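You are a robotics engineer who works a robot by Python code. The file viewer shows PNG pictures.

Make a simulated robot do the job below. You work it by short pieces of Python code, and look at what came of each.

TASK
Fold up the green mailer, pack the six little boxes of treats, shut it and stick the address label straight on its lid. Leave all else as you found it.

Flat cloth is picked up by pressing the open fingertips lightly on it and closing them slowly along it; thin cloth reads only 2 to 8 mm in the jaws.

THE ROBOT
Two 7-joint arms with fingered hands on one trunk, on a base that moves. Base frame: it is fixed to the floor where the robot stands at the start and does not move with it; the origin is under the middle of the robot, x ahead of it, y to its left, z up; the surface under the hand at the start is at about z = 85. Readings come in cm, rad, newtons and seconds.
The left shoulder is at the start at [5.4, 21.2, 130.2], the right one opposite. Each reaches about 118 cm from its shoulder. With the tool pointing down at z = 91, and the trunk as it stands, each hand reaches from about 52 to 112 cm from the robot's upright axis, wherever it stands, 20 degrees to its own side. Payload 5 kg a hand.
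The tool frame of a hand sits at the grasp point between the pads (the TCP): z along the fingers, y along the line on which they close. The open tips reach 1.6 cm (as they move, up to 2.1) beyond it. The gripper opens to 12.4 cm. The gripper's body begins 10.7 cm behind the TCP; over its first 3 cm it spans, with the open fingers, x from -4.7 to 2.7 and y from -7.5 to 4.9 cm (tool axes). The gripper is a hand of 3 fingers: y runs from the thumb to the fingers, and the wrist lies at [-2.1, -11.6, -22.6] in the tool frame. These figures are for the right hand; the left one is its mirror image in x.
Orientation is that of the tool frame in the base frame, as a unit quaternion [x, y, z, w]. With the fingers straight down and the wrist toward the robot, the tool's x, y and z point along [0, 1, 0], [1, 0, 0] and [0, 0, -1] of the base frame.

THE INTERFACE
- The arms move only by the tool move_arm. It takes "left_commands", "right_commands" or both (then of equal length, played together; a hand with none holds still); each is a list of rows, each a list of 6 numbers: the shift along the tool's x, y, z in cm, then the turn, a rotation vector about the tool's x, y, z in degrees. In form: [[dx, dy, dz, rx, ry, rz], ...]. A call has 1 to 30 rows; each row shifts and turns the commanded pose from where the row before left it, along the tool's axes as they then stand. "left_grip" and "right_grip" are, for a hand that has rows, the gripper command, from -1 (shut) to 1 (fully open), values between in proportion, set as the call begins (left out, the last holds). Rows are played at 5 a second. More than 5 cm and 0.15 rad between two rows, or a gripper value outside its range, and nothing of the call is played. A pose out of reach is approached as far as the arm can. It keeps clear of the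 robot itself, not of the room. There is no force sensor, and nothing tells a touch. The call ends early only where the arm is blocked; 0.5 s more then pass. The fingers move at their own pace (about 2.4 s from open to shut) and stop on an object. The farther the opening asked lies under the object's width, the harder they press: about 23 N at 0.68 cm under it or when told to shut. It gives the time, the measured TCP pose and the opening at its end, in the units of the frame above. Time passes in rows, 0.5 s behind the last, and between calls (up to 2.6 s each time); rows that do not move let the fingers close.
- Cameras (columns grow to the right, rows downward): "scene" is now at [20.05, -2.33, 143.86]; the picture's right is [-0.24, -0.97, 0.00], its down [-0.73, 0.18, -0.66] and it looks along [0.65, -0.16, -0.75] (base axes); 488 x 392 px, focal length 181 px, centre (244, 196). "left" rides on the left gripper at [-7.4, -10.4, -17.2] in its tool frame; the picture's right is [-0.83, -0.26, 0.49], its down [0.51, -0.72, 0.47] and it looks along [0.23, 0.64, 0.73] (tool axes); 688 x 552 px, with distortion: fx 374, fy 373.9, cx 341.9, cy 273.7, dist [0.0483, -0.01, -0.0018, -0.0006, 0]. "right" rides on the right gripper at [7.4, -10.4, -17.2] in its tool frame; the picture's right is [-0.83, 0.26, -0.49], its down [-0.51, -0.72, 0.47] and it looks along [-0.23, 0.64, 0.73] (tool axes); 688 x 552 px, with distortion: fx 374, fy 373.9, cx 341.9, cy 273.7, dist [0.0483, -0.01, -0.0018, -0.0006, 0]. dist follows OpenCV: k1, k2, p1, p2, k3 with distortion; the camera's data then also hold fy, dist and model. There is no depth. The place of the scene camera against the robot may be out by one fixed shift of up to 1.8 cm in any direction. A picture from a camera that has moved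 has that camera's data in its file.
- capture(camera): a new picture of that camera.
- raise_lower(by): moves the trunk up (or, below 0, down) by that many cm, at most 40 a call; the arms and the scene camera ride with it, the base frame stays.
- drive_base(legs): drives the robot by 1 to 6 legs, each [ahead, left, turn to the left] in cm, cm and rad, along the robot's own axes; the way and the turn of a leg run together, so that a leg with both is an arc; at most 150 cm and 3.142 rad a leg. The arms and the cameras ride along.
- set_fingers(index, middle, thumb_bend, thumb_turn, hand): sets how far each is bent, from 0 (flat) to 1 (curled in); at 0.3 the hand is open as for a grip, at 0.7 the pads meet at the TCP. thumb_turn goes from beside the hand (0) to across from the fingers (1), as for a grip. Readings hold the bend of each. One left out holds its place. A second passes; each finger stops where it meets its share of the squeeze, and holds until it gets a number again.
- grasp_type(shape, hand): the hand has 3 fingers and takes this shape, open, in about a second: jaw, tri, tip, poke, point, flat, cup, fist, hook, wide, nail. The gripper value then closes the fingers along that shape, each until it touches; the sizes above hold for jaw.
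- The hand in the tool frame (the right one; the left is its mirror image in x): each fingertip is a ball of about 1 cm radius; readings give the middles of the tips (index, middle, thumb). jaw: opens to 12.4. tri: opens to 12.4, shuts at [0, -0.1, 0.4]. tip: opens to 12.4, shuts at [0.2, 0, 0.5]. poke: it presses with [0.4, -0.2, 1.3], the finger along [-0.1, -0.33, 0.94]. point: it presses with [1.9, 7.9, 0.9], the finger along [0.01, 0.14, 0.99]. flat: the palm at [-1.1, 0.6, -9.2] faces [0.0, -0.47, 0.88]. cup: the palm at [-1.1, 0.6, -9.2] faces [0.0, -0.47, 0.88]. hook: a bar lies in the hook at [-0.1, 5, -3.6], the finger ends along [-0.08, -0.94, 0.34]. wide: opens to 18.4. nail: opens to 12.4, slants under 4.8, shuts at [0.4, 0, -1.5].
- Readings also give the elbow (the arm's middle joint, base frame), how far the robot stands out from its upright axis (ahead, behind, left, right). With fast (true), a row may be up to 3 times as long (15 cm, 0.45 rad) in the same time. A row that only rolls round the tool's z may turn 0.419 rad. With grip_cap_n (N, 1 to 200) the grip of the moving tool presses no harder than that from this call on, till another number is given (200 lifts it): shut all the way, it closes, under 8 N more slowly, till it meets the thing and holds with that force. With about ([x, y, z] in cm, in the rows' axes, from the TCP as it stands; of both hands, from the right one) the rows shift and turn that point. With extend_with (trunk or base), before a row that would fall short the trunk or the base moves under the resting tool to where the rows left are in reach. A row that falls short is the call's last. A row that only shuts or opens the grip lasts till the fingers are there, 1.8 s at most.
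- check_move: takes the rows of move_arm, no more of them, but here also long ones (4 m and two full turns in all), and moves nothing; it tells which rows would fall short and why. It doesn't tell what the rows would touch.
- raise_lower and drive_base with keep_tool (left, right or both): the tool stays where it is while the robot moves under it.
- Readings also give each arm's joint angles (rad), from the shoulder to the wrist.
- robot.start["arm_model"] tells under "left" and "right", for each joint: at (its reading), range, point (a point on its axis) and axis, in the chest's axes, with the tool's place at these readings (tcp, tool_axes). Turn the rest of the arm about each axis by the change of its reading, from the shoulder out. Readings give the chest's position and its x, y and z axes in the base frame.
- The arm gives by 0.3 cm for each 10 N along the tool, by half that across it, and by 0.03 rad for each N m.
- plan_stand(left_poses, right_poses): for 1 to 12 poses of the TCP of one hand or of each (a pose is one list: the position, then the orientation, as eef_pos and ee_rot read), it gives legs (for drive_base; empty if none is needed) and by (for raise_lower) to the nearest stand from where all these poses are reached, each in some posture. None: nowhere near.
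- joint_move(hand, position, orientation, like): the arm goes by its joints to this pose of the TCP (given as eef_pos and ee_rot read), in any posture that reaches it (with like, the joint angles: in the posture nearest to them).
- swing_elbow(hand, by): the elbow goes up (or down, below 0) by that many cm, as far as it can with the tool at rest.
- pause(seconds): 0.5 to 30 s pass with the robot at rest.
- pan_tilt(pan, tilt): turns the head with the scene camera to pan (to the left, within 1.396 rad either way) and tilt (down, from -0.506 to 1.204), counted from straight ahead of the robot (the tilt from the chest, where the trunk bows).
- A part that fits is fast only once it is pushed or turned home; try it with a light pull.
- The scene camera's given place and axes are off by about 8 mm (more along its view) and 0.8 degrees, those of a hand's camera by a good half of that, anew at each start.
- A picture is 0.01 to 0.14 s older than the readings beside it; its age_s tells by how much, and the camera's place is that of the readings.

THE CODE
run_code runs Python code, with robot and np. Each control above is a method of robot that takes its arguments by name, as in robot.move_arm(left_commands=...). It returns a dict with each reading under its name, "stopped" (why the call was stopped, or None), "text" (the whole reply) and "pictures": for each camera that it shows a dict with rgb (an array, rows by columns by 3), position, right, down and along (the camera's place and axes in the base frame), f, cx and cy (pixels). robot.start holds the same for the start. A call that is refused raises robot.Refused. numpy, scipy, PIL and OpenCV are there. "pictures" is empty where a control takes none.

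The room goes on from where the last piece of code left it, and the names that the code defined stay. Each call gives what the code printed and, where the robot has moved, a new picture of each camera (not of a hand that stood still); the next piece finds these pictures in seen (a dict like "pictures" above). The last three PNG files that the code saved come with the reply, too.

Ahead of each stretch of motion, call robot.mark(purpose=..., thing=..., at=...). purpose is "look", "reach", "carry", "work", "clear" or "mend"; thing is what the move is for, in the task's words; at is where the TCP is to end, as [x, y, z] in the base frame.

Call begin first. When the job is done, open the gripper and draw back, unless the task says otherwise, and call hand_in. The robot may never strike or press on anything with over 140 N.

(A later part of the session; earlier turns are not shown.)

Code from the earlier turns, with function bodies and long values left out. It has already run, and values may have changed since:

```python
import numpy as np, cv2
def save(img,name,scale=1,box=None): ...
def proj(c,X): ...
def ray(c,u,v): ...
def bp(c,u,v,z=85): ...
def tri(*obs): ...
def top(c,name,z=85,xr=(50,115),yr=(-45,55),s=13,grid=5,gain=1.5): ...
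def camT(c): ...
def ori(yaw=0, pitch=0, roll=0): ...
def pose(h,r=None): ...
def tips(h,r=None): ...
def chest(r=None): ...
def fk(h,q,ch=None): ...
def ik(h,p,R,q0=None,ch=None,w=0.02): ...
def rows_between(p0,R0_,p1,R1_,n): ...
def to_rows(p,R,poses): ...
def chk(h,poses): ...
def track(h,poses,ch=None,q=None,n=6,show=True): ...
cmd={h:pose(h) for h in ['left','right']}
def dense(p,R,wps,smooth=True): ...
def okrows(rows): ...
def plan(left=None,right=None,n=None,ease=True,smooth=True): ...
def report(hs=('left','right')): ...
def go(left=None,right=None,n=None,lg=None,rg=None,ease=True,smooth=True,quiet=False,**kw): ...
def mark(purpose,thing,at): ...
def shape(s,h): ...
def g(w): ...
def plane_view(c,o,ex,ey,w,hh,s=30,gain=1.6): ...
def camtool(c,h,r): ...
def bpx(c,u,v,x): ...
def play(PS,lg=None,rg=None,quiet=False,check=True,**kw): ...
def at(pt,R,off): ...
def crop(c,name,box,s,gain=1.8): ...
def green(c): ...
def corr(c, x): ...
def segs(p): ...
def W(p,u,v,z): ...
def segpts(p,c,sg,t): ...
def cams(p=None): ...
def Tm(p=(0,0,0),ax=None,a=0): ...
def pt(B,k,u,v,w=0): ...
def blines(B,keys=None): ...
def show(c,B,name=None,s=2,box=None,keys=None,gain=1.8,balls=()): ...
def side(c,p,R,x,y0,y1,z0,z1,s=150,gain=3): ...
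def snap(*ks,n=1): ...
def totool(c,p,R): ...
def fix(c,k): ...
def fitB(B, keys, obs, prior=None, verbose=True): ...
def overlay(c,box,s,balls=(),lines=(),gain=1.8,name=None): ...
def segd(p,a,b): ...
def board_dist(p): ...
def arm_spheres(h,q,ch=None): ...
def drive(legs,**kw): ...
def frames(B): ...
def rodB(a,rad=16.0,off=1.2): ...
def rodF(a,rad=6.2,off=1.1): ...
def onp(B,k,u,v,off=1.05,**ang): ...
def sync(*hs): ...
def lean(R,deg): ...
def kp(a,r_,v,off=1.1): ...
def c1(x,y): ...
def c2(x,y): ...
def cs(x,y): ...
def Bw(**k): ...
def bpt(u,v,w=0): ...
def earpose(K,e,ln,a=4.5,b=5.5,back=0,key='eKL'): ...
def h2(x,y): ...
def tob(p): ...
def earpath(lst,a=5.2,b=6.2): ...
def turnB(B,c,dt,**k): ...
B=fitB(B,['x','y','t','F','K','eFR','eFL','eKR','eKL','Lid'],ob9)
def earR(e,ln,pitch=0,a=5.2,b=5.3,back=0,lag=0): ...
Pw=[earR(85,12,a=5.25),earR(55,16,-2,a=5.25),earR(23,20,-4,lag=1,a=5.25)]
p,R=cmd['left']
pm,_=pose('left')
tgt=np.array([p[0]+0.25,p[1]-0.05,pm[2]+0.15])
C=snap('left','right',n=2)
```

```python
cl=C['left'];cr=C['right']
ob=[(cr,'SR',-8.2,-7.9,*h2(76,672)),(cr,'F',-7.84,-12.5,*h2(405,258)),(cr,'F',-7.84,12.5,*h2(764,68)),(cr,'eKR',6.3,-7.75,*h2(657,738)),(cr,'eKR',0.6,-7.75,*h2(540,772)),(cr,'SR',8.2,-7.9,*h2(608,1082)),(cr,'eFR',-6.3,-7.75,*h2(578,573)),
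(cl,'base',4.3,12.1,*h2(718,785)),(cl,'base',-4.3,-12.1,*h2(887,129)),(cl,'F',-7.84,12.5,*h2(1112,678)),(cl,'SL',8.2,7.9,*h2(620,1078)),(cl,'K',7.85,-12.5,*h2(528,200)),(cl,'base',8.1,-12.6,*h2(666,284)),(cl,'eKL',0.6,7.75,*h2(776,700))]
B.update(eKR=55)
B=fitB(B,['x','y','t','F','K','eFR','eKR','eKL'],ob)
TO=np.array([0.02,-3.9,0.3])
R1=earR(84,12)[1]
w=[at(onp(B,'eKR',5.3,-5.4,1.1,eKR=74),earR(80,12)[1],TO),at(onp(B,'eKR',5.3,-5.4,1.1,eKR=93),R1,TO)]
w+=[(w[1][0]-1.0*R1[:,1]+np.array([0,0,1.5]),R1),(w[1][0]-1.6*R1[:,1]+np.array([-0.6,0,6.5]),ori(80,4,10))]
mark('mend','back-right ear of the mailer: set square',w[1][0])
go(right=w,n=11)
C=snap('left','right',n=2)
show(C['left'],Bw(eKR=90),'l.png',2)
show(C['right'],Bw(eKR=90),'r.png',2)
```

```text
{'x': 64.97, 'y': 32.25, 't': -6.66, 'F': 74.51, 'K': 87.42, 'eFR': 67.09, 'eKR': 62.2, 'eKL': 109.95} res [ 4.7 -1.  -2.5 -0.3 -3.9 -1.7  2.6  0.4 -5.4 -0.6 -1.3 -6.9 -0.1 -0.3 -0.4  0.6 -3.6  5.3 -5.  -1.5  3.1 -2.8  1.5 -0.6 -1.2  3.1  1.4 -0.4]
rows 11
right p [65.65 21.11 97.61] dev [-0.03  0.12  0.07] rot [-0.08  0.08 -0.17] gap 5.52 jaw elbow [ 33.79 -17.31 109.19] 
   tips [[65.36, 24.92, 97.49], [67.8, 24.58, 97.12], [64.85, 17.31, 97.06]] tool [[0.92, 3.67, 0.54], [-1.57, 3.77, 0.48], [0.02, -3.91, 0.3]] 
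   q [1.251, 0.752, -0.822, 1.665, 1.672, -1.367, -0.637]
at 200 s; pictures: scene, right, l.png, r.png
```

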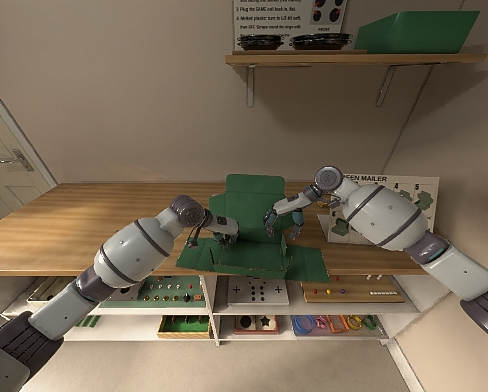

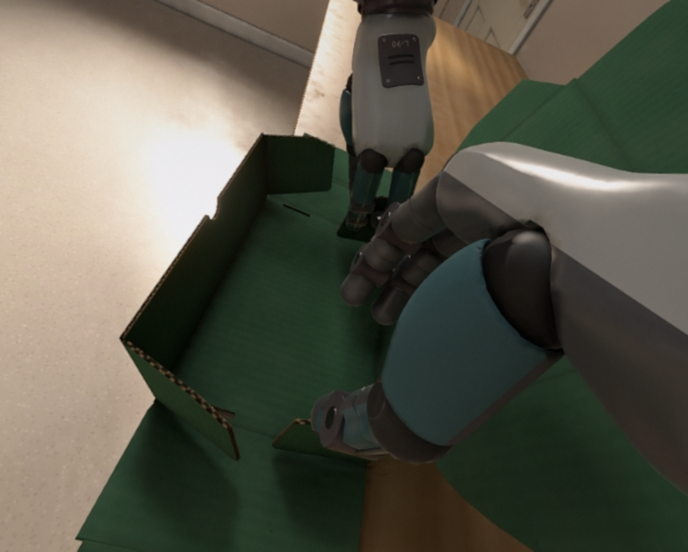

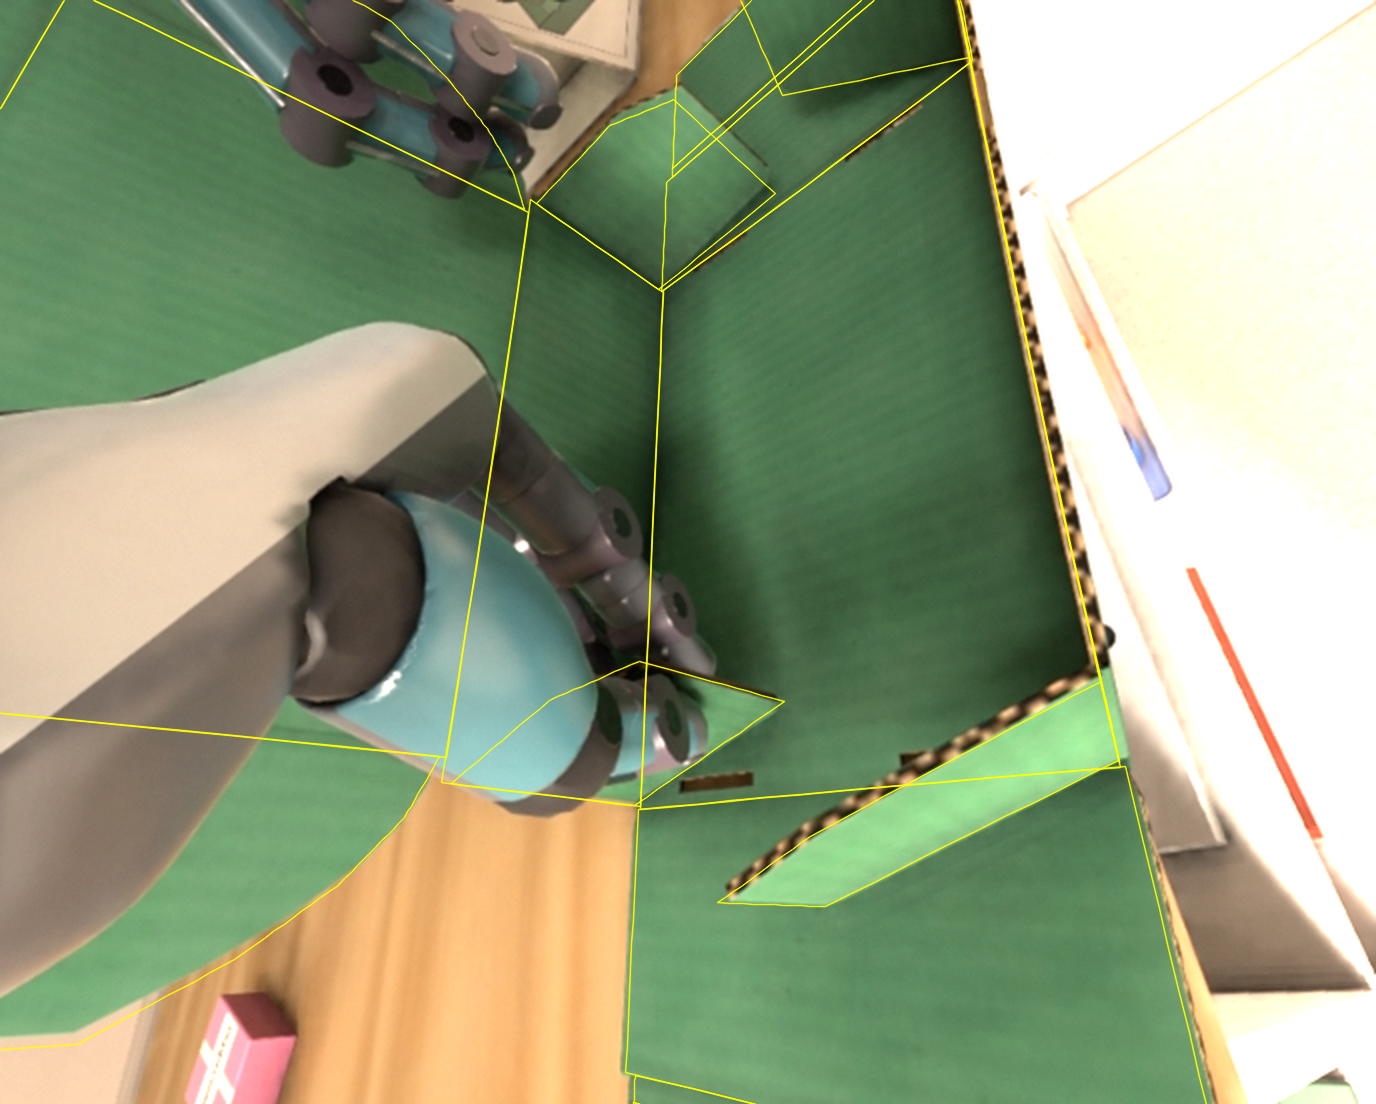

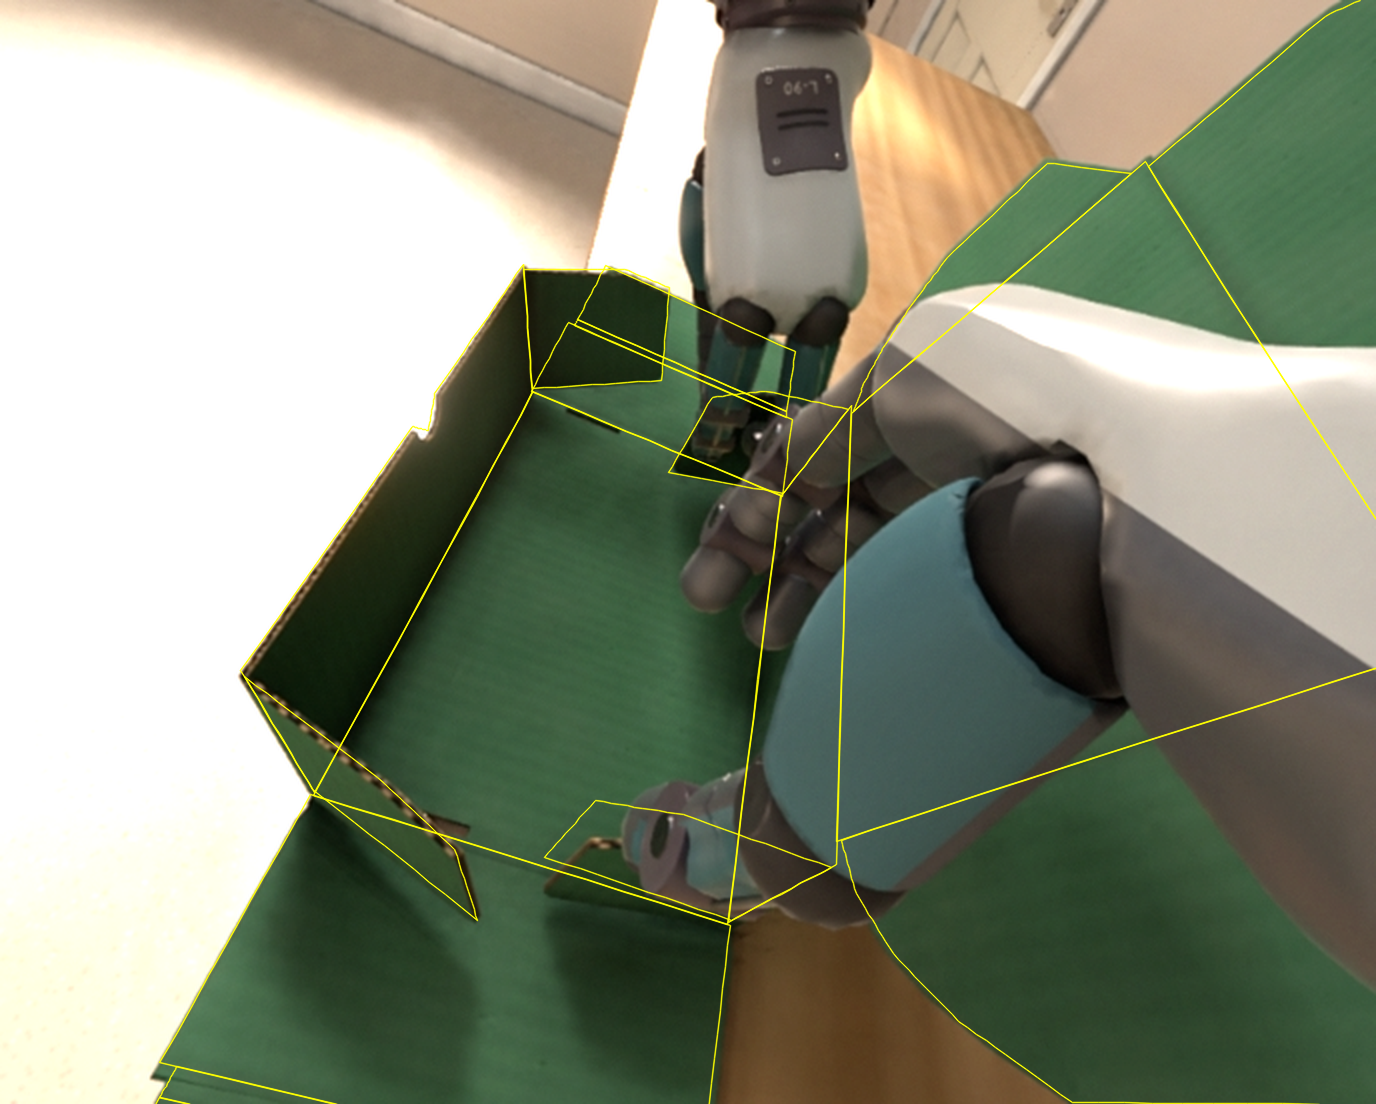

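```python
B.update(eKR=80)
FO=np.array([-0.33,3.72,0.5])
def fw(u,w,z,yw,pi,s=-1,off=None):
    return at(bpt(u,s*(12.6+w),z),ori(yw,pi,0),FO if off is None else off)
app=[(np.array([60.5,8.5,97.0]),ori(70,24,4)),fw(-5.5,19.8,6,63,50),fw(-6.3,20,-2.6,62,68),fw(-6.0,16.8,-4.4,62,72)]
lift=[fw(-5.9,14.3,-3.6,62,72),fw(-5.9,14.0,0.4,62,70),fw(-5.8,13.1,3.8,62,66),fw(-5.5,11.1,7.0,64,62),fw(-4.3,8.65,9.7,70,58),fw(-3,6.07,11.1,77,55)]
print(track('right',app+lift))
for p,R in app+lift:
    print('mid',np.round(p+R@np.array([-1.57,3.77,0.48]),1),'thumb',np.round(p+R@np.array([0,-3.9,0.3]),1),'body',np.round(p+R@np.array([-4.7,-7.5,-12]),1),'mpip',np.round(p+R@np.array([-1.6,6.1,-5]),1))
print(chk('right',app+lift))
```

```text
right [60.5  8.5 97. ] err 0.00 q [ 0.77  1.09 -0.47  1.84  1.99 -0.97 -0.95] elbow [ 16.05 -28.32 109.7 ] wrist [ 56.79 -11.16 112.71]
right [54.19 -1.61 88.67] err 0.00 q [ 0.16  0.88  0.08  1.68  2.43 -1.05 -1.63] elbow [  0.92 -23.94  99.83] wrist [ 44.88 -24.6   94.3 ]
right [53.77 -0.88 79.34] err 0.00 q [ 0.26  0.62  0.06  1.34  2.56 -1.35 -1.91] elbow [  2.87 -14.72  91.14] wrist [ 43.8  -24.17  77.06]
right [54.54  2.47 77.42] err 0.00 q [ 0.3   0.54  0.03  1.28  2.56 -1.38 -1.96] elbow [  4.26 -11.72  89.18] wrist [ 44.68 -20.63  73.38]
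right [54.93  4.94 78.22] err 0.00 q [ 0.29  0.53  0.02  1.34  2.55 -1.33 -1.95] elbow [  3.84 -11.04  88.77] wrist [ 45.07 -18.16  74.18]
right [54.91  5.13 82.28] err 0.00 q [ 0.25  0.57  0.04  1.47  2.54 -1.24 -1.88] elbow [  2.33 -12.89  89.91] wrist [ 44.99 -18.08  79.12]
right [55.01  5.81 85.8 ] err 0.00 q [ 0.22  0.63  0.04  1.6   2.51 -1.13 -1.79] elbow [  1.35 -15.26  91.57] wrist [ 45.01 -17.53  84.41]
right [55.5   7.53 89.15] err 0.00 q [ 0.23  0.7   0.01  1.7   2.46 -1.04 -1.7 ] elbow [  2.2  -17.72  93.48] wrist [ 46.31 -16.19  89.52]
right [57.1   9.51 92.01] err 0.00 q [ 0.34  0.77 -0.08  1.71  2.42 -1.05 -1.59] elbow [  6.46 -19.9   95.55] wrist [ 50.47 -14.96  94.15]
right [58.93 11.65 93.54] err 0.00 q [ 0.5   0.79 -0.19  1.67  2.38 -1.13 -1.52] elbow [ 11.59 -20.19  96.72] wrist [ 55.36 -13.3   97.  ]
[ 0.5   0.79 -0.19  1.67  2.38 -1.13 -1.52]
mid [63.3 11.4 98. ] thumb [59.2  5.3 95.1] body [ 61.4  -4.3 104.6] mpip [ 63.7  11.1 103.9]
mid [56.9  0.2 91.3] thumb [53.2 -3.6 85.5] body [ 52.  -16.2  90.6] mpip [55.7 -2.3 96.6]
mid [56.   0.  82.7] thumb [53.2 -1.9 75.6] body [ 51.4 -15.4  76.9] mpip [54.1 -3.7 86.9]
mid [56.7  3.2 80.9] thumb [54.1  1.7 73.6] body [ 52.2 -11.9  74. ] mpip [54.6 -0.8 84.8]
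mid [57.1  5.6 81.7] thumb [54.5  4.1 74.4] body [52.6 -9.4 74.8] mpip [55.   1.7 85.6]
mid [57.1  5.9 85.7] thumb [54.4  4.2 78.5] body [52.6 -9.3 79.3] mpip [55.1  2.1 89.7]
mid [57.3  6.8 89.1] thumb [54.4  4.7 82.1] body [52.6 -8.8 83.8] mpip [55.4  3.2 93.4]
mid [57.9  8.8 92.3] thumb [54.8  6.1 85.6] body [53.5 -7.2 88.2] mpip [56.3  5.4 96.9]
mid [59.4 11.2 95. ] thumb [56.5  7.8 88.5] body [56.7 -5.4 92. ] mpip [58.3  8.  99.8]
mid [61.  13.8 96.4] thumb [58.5  9.7 90.2] body [60.3 -3.2 94.3] mpip [ 60.4  10.7 101.4]
every row is in reach
right fingertips at the last pose, as now bent (base frame): [[60.2, -4.2, 96.3], [62.3, -5.4, 96.3], [58.7, -8.5, 90.1]]
at 200 s; pictures: scene
```

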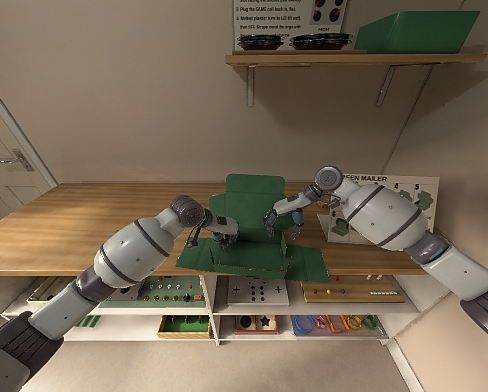

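```python
mark('reach','right side panel of the mailer',app[-1][0])
go(right=app,n=19)
mark('work','right side panel of the mailer: lift and roll',lift[-1][0])
go(right=lift[:5],n=14)
C=snap('left','right','scene',n=2)
Bq=Bw(SR=45,s1R=13,s2R=9)
show(C['left'],Bq,'l.png',2)
show(C['right'],Bq,'r.png',2)
show(C['scene'],Bq,'s.png',5,(140,110,360,330))
report(['left'])
```

```text
rows 19
right p [54.59  2.51 77.48] dev [0.04 0.05 0.06] rot [-0.03 -0.01 -0.25] gap 5.52 jaw elbow [ 4.06 -9.42 88.03] 
   tips [[54.55, 4.4, 80.8], [56.74, 3.2, 80.92], [54.13, 1.71, 73.67]] tool [[0.92, 3.67, 0.54], [-1.57, 3.77, 0.48], [0.02, -3.91, 0.3]] 
   q [0.297, 0.492, 0.103, 1.292, 2.484, -1.407, -1.915]
rows 14
right p [56.9   9.48 92.04] dev [-0.2  -0.03  0.03] rot [-0.1   0.09 -0.11] gap 5.52 jaw elbow [  6.08 -17.69  93.54] 
   tips [[56.86, 12.06, 94.86], [59.15, 11.15, 94.76], [56.25, 7.77, 88.57]] tool [[0.92, 3.67, 0.54], [-1.54, 3.55, 0.54], [0.02, -3.91, 0.3]] 
   q [0.337, 0.698, -0.009, 1.717, 2.328, -1.103, -1.525]
left p [68.85 42.22 90.11] dev [-0.   -0.02  0.3 ] rot [0.15 0.05 0.2 ] gap 0.0 jaw elbow [ 30.29  81.27 100.94] 
   tips [[68.2, 41.52, 89.35], [70.62, 42.17, 90.26], [68.55, 43.31, 89.65]] tool [[-1.0, 0.48, 0.51], [1.66, 0.55, 0.33], [-0.1, -1.13, 0.44]] 
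   q [1.054, 0.616, -0.768, 1.836, 1.019, -1.185, -0.567]
at 208 s; pictures: scene, right, l.png, r.png, s.png
```

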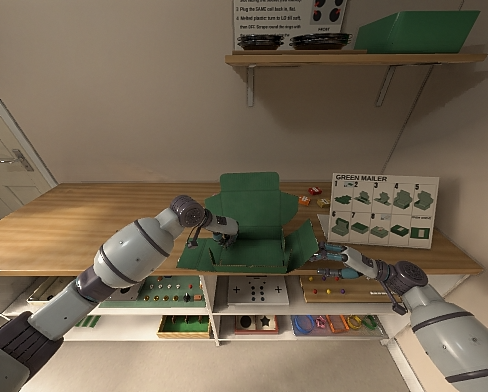

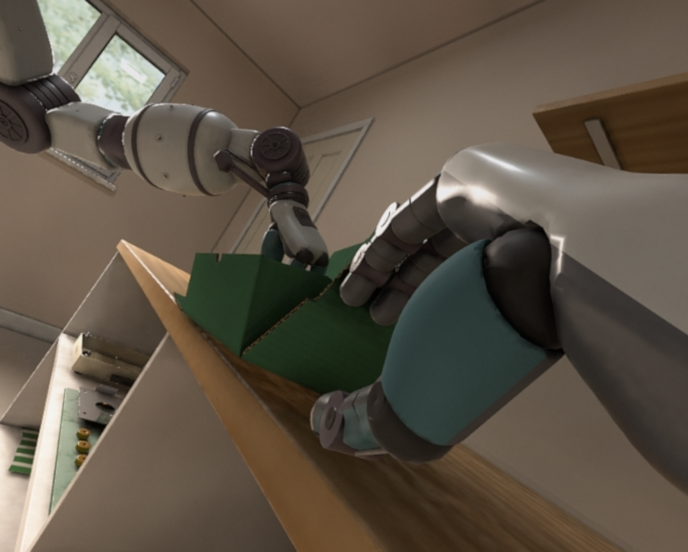

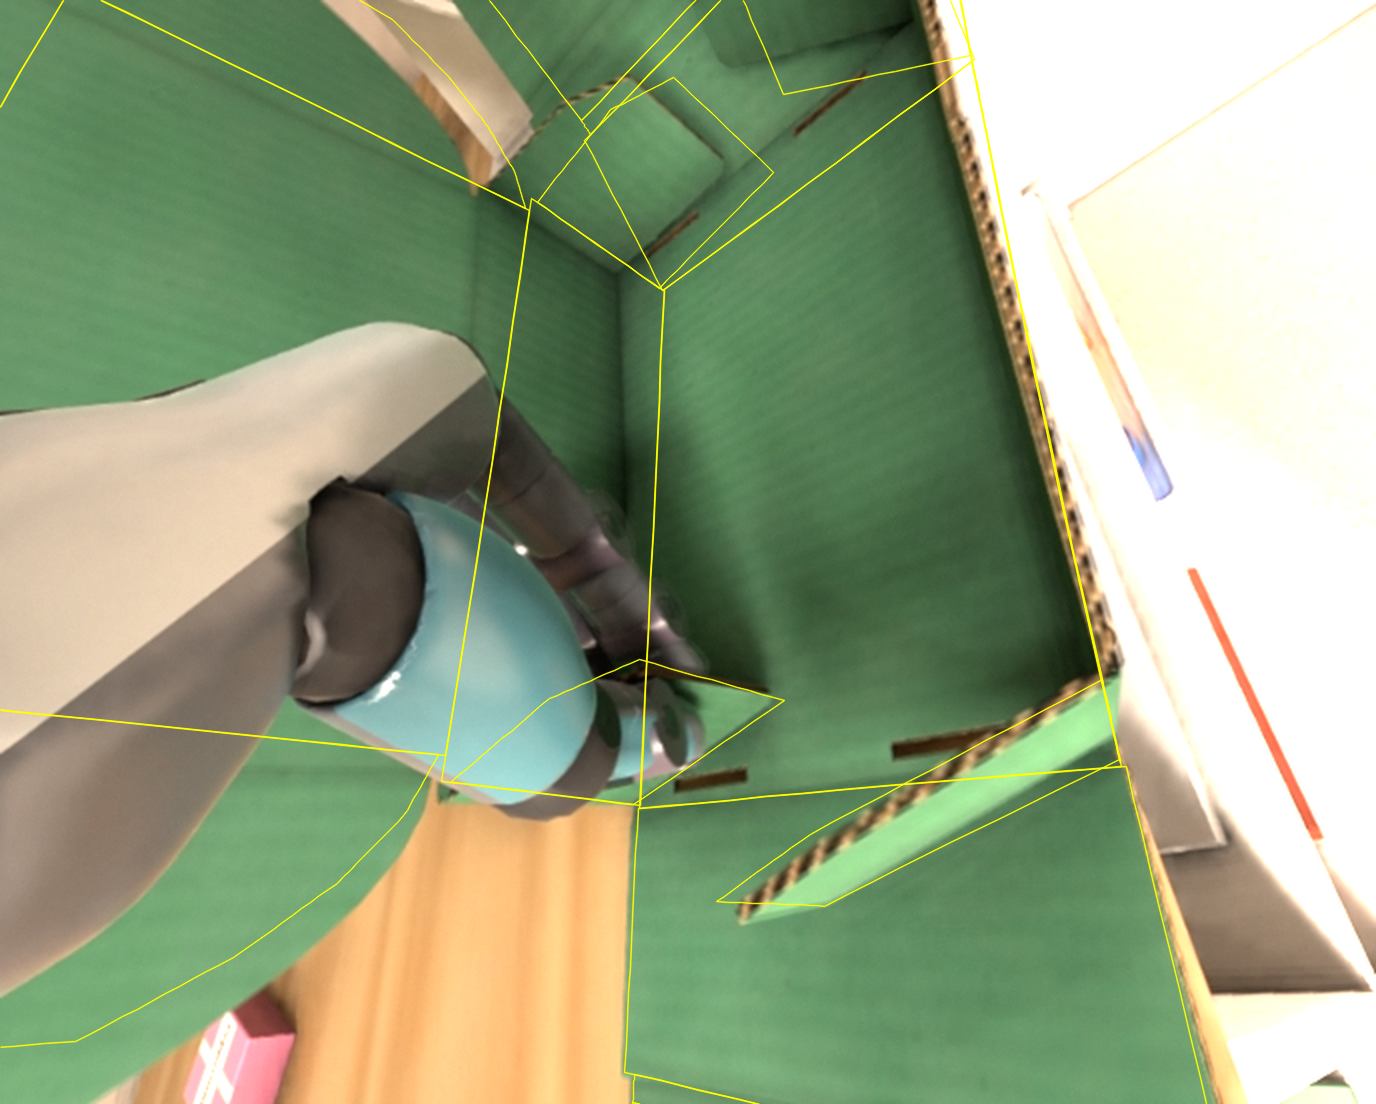

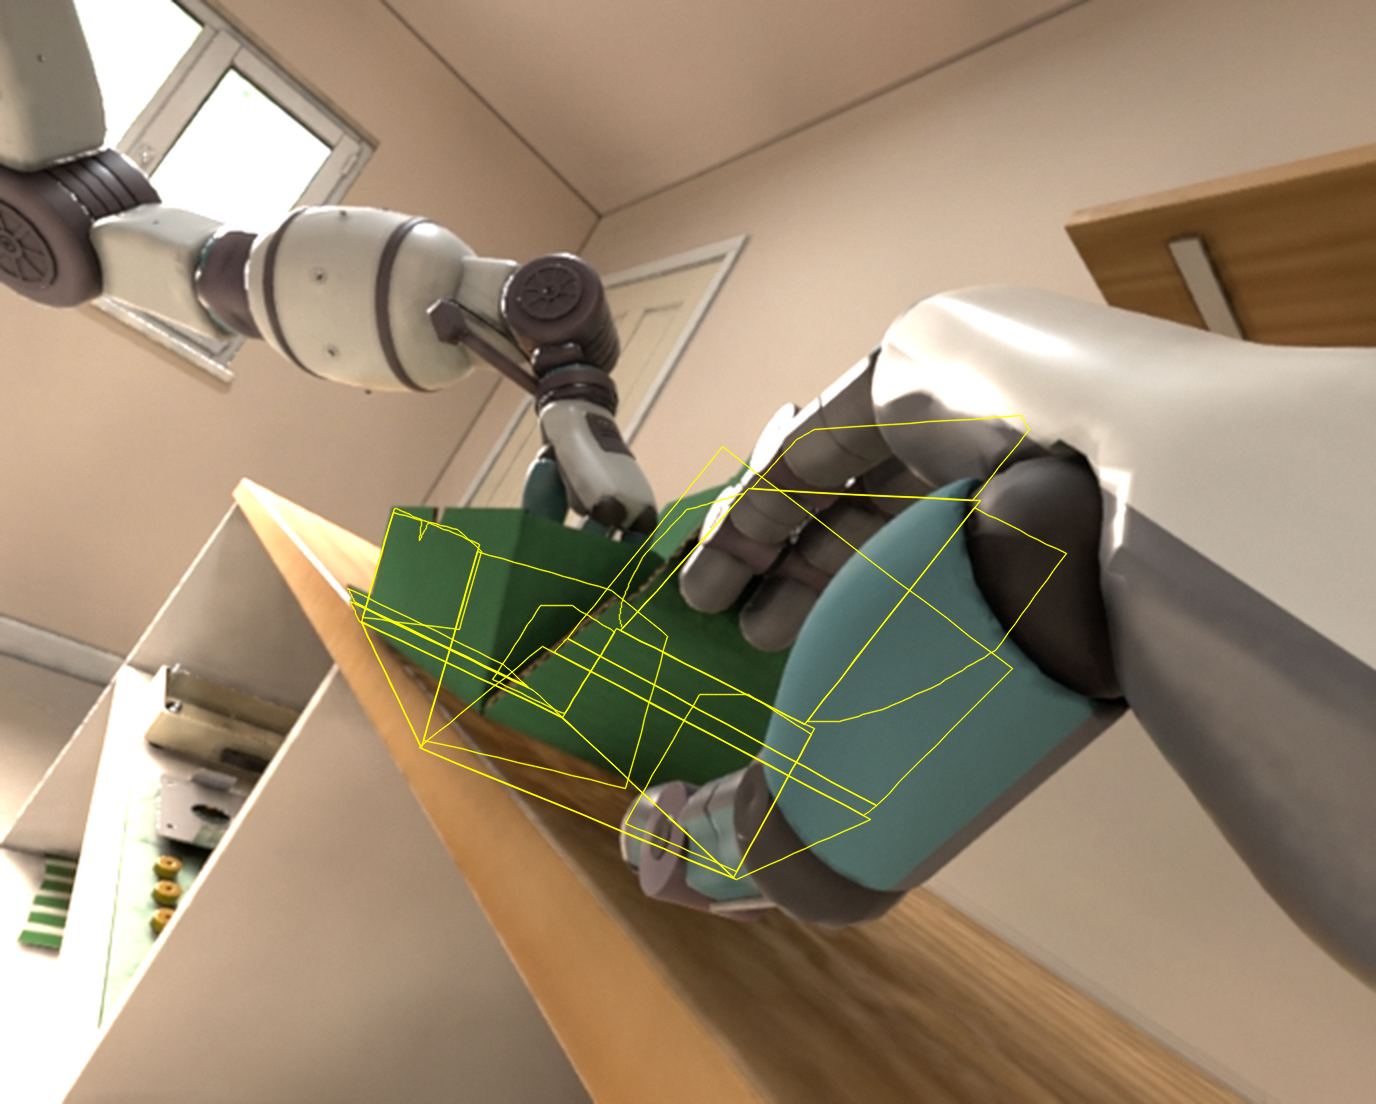

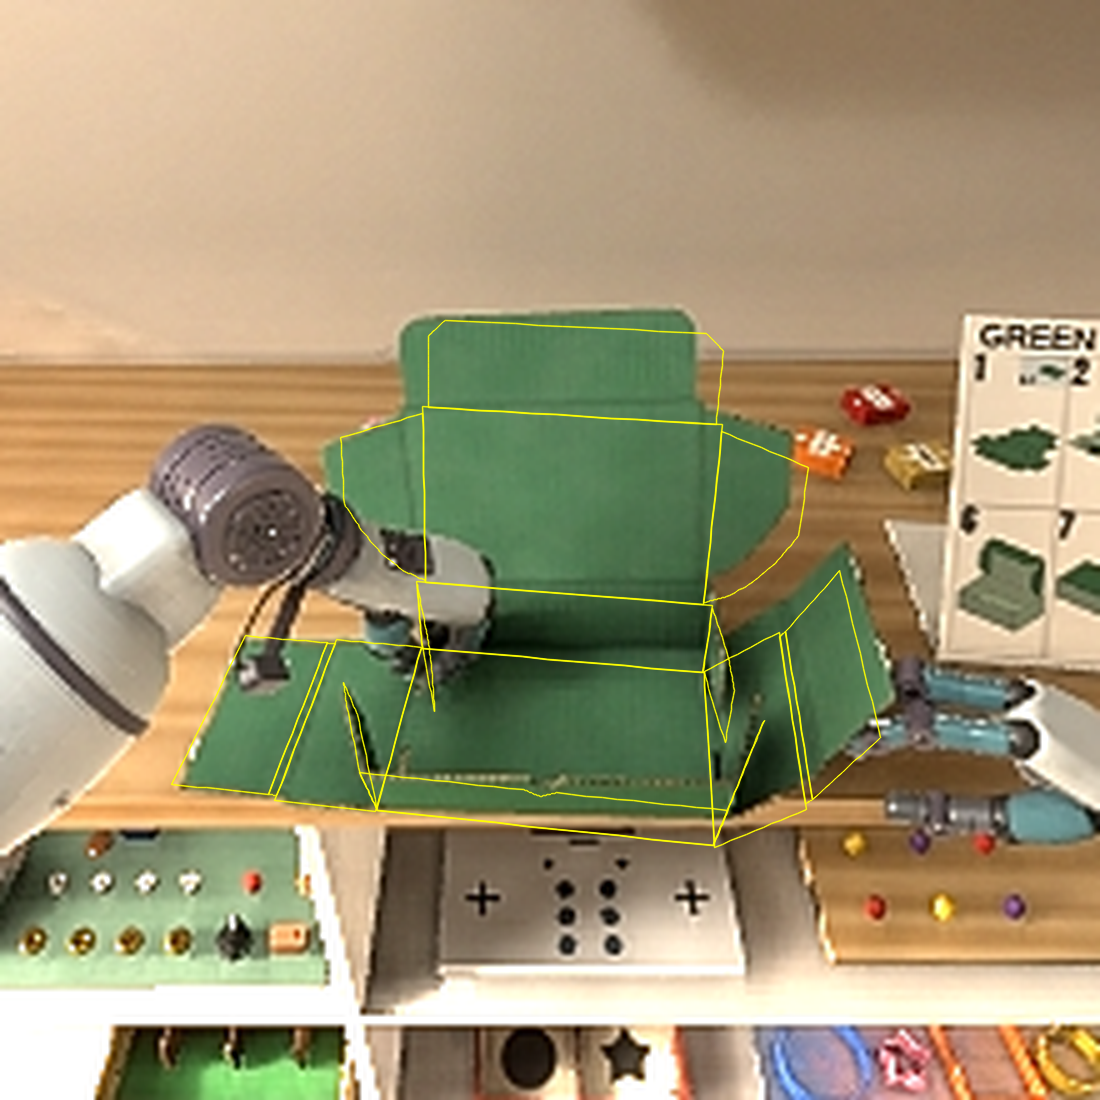

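```python
cl=C['left'];cr=C['right'];sc=C['scene']
def cs2(x,y): return (140+x/5-0.5,110+y/5-0.5)
ob=[(cr,'base',-8.1,-12.6,*h2(483,712)),(cr,'F',-7.84,-12.5,*h2(524,509)),(cr,'F',-7.84,12.5,*h2(393,507)),(cr,'SR',-8.2,-7.9,*h2(607,595)),
(cl,'base',4.3,12.1,*h2(711,781)),(cl,'base',4.3,-12.1,*h2(672,236)),(cl,'base',-4.3,-12.1,*h2(829,104)),(cl,'base',8.1,-12.6,*h2(618,270)),(cl,'K',7.85,-12.5,*h2(476,193)),(cl,'K',7.85,12.5,*h2(440,802)),(cl,'F',-7.84,12.5,*h2(1118,668)),
(cl,'eKR',6.3,-7.75,*h2(628,77)),(cl,'eKR',0.6,-7.75,*h2(724,158)),(cl,'eFR',-0.6,-7.75,*h2(722,62)),
(sc,'s2R',7.65,-7.75,*cs2(846,541)),(sc,'s2R',-7.65,-7.75,*cs2(893,703)),(sc,'SR',8.2,-7.9,*cs2(786,601)),(sc,'base',-8.1,-12.6,*cs2(732,815))]
Bq=fitB(Bw(SR=35,s1R=5,s2R=5),['x','y','z','t','roll','pitch','F','K','eKR','eFR','SR','s1R'],ob)
for u,v in ((8.1,12.6),(-8.1,12.6),(8.1,-12.6),(-8.1,-12.6)): print(u,v,np.round(pt(Bq,'base',u,v),2))
M=frames(Bq)['s2R']
for t_ in tips('right'): print(np.round(np.linalg.inv(M)@np.r_[t_,1],2))
show(C['scene'],Bq,'s.png',5,(140,110,360,330))
```

```text
{'x': 65.4, 'y': 31.88, 'z': 86.42, 't': -4.57, 'roll': -5.02, 'pitch': -0.61, 'F': 73.56, 'K': 88.88, 'eKR': 88.36, 'eFR': 68.93, 'SR': 43.05, 's1R': 10.17} res [-2.6 -0.7 -0.3 -1.  -1.2  0.7  1.6  0.3  1.1 -1.1  0.4  0.8  0.4  2.7 -0.1  2.   0.  -4.4 -0.2 -0.4 -0.4  0.  -2.3 -2.2  0.6  2.8 -0.2 -0.1 -0.2
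 -0.4  0.6 -0.6 -1.5 -0.1 -1.4  0.6]
8.1 12.6 [74.49 43.75 85.32]
-8.1 12.6 [58.34 45.04 85.15]
8.1 -12.6 [72.46 18.72 87.52]
-8.1 -12.6 [56.31 20.01 87.35]
[-6.84 -1.92 -1.54  1.  ]
[-4.49 -2.13 -2.24  1.  ]
[-7.18  1.75 -8.23  1.  ]
at 208 s; pictures: s.png
```

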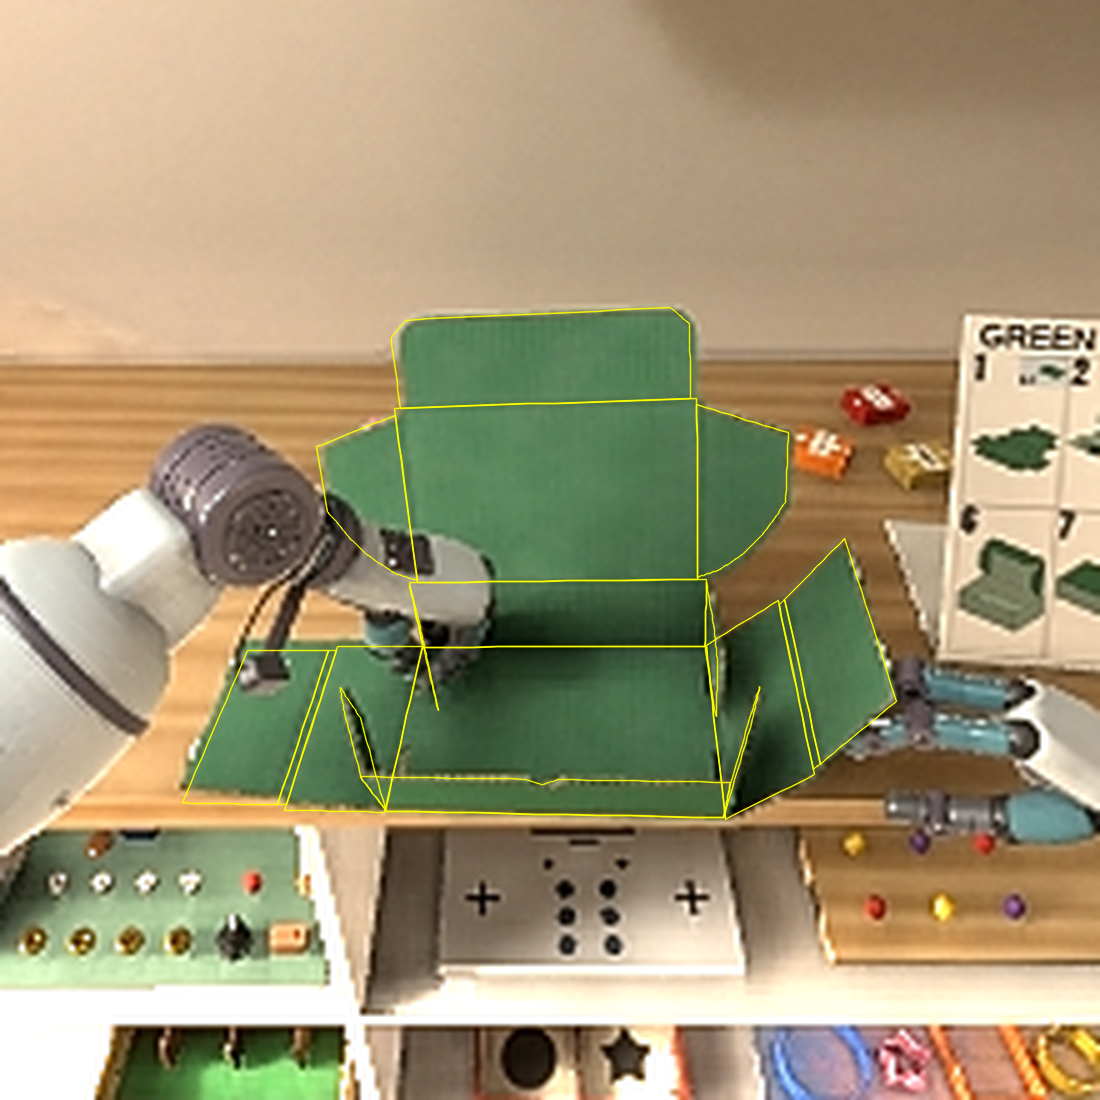

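```python
B.update(x=65.4,y=31.9,t=-4.4,F=73.6,K=88.5,eKR=88)
FO=np.array([-0.33,3.35,0.5])
roll=[fw(-5.0,6.2,11.9,76,56),fw(-4.4,2.9,12.0,81,55),fw(-3.8,0.0,11.2,84,52),fw(-3.3,-2.2,10.2,85,43),fw(-2.9,-3.4,9.1,85.5,34)]
print(track('right',roll))
go(right=roll,n=14,rg=g(4.7))
C=snap('left','right','scene',n=2)
Bq=Bw(SR=80,s1R=55,s2R=50,eFR=80)
show(C['left'],Bq,'l.png',2)
show(C['right'],Bq,'r.png',2)
show(C['scene'],Bq,'s.png',5,(140,110,360,330))
report(['left'])
```

```text
right [58.1 11.4 94.6] err 0.00 q [ 0.45  0.73 -0.09  1.7   2.31 -1.16 -1.46] elbow [ 10.14 -18.44  94.79] wrist [ 54.08 -13.54  97.62]
right [59.13 14.53 94.74] err 0.00 q [ 0.55  0.71 -0.17  1.67  2.28 -1.2  -1.43] elbow [ 13.66 -17.36  94.71] wrist [ 57.31 -10.6   98.2 ]
right [60.06 17.22 94.07] err 0.00 q [ 0.62  0.69 -0.25  1.65  2.23 -1.22 -1.41] elbow [ 16.33 -16.58  94.95] wrist [59.58 -7.76 98.83]
right [60.74 19.03 93.48] err 0.00 q [ 0.7   0.73 -0.35  1.69  2.1  -1.18 -1.3 ] elbow [ 18.66 -17.6   96.81] wrist [ 60.79  -4.91 102.08]
right [61.23 19.93 92.84] err 0.00 q [ 0.78  0.76 -0.43  1.72  1.96 -1.17 -1.19] elbow [ 20.82 -18.46  98.73] wrist [ 61.62  -2.38 105.07]
[ 0.78  0.76 -0.43  1.72  1.96 -1.17 -1.19]
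rows 14
right p [61.17 19.83 93.48] dev [-0.07 -0.09  0.64] rot [ 0.8  -0.4  -0.36] gap 4.57 jaw elbow [ 20.62 -18.57  98.79] 
   tips [[60.69, 22.97, 95.06], [62.88, 22.59, 94.97], [60.99, 17.18, 91.17]] tool [[0.73, 3.44, 0.46], [-1.48, 3.22, 0.44], [-0.04, -3.5, 0.38]] 
   q [0.773, 0.763, -0.428, 1.73, 1.977, -1.159, -1.192]
left p [68.88 42.27 90.02] dev [0.04 0.02 0.21] rot [ 0.28 -0.02  0.33] gap 0.0 jaw elbow [ 30.22  81.57 100.41] 
   tips [[68.24, 41.57, 89.26], [70.64, 42.12, 90.11], [68.59, 43.35, 89.56]] tool [[-1.0, 0.48, 0.51], [1.6, 0.64, 0.37], [-0.1, -1.13, 0.44]] 
   q [1.056, 0.618, -0.768, 1.836, 1.016, -1.185, -0.567]
at 211 s; pictures: scene, right, l.png, r.png, s.png
```

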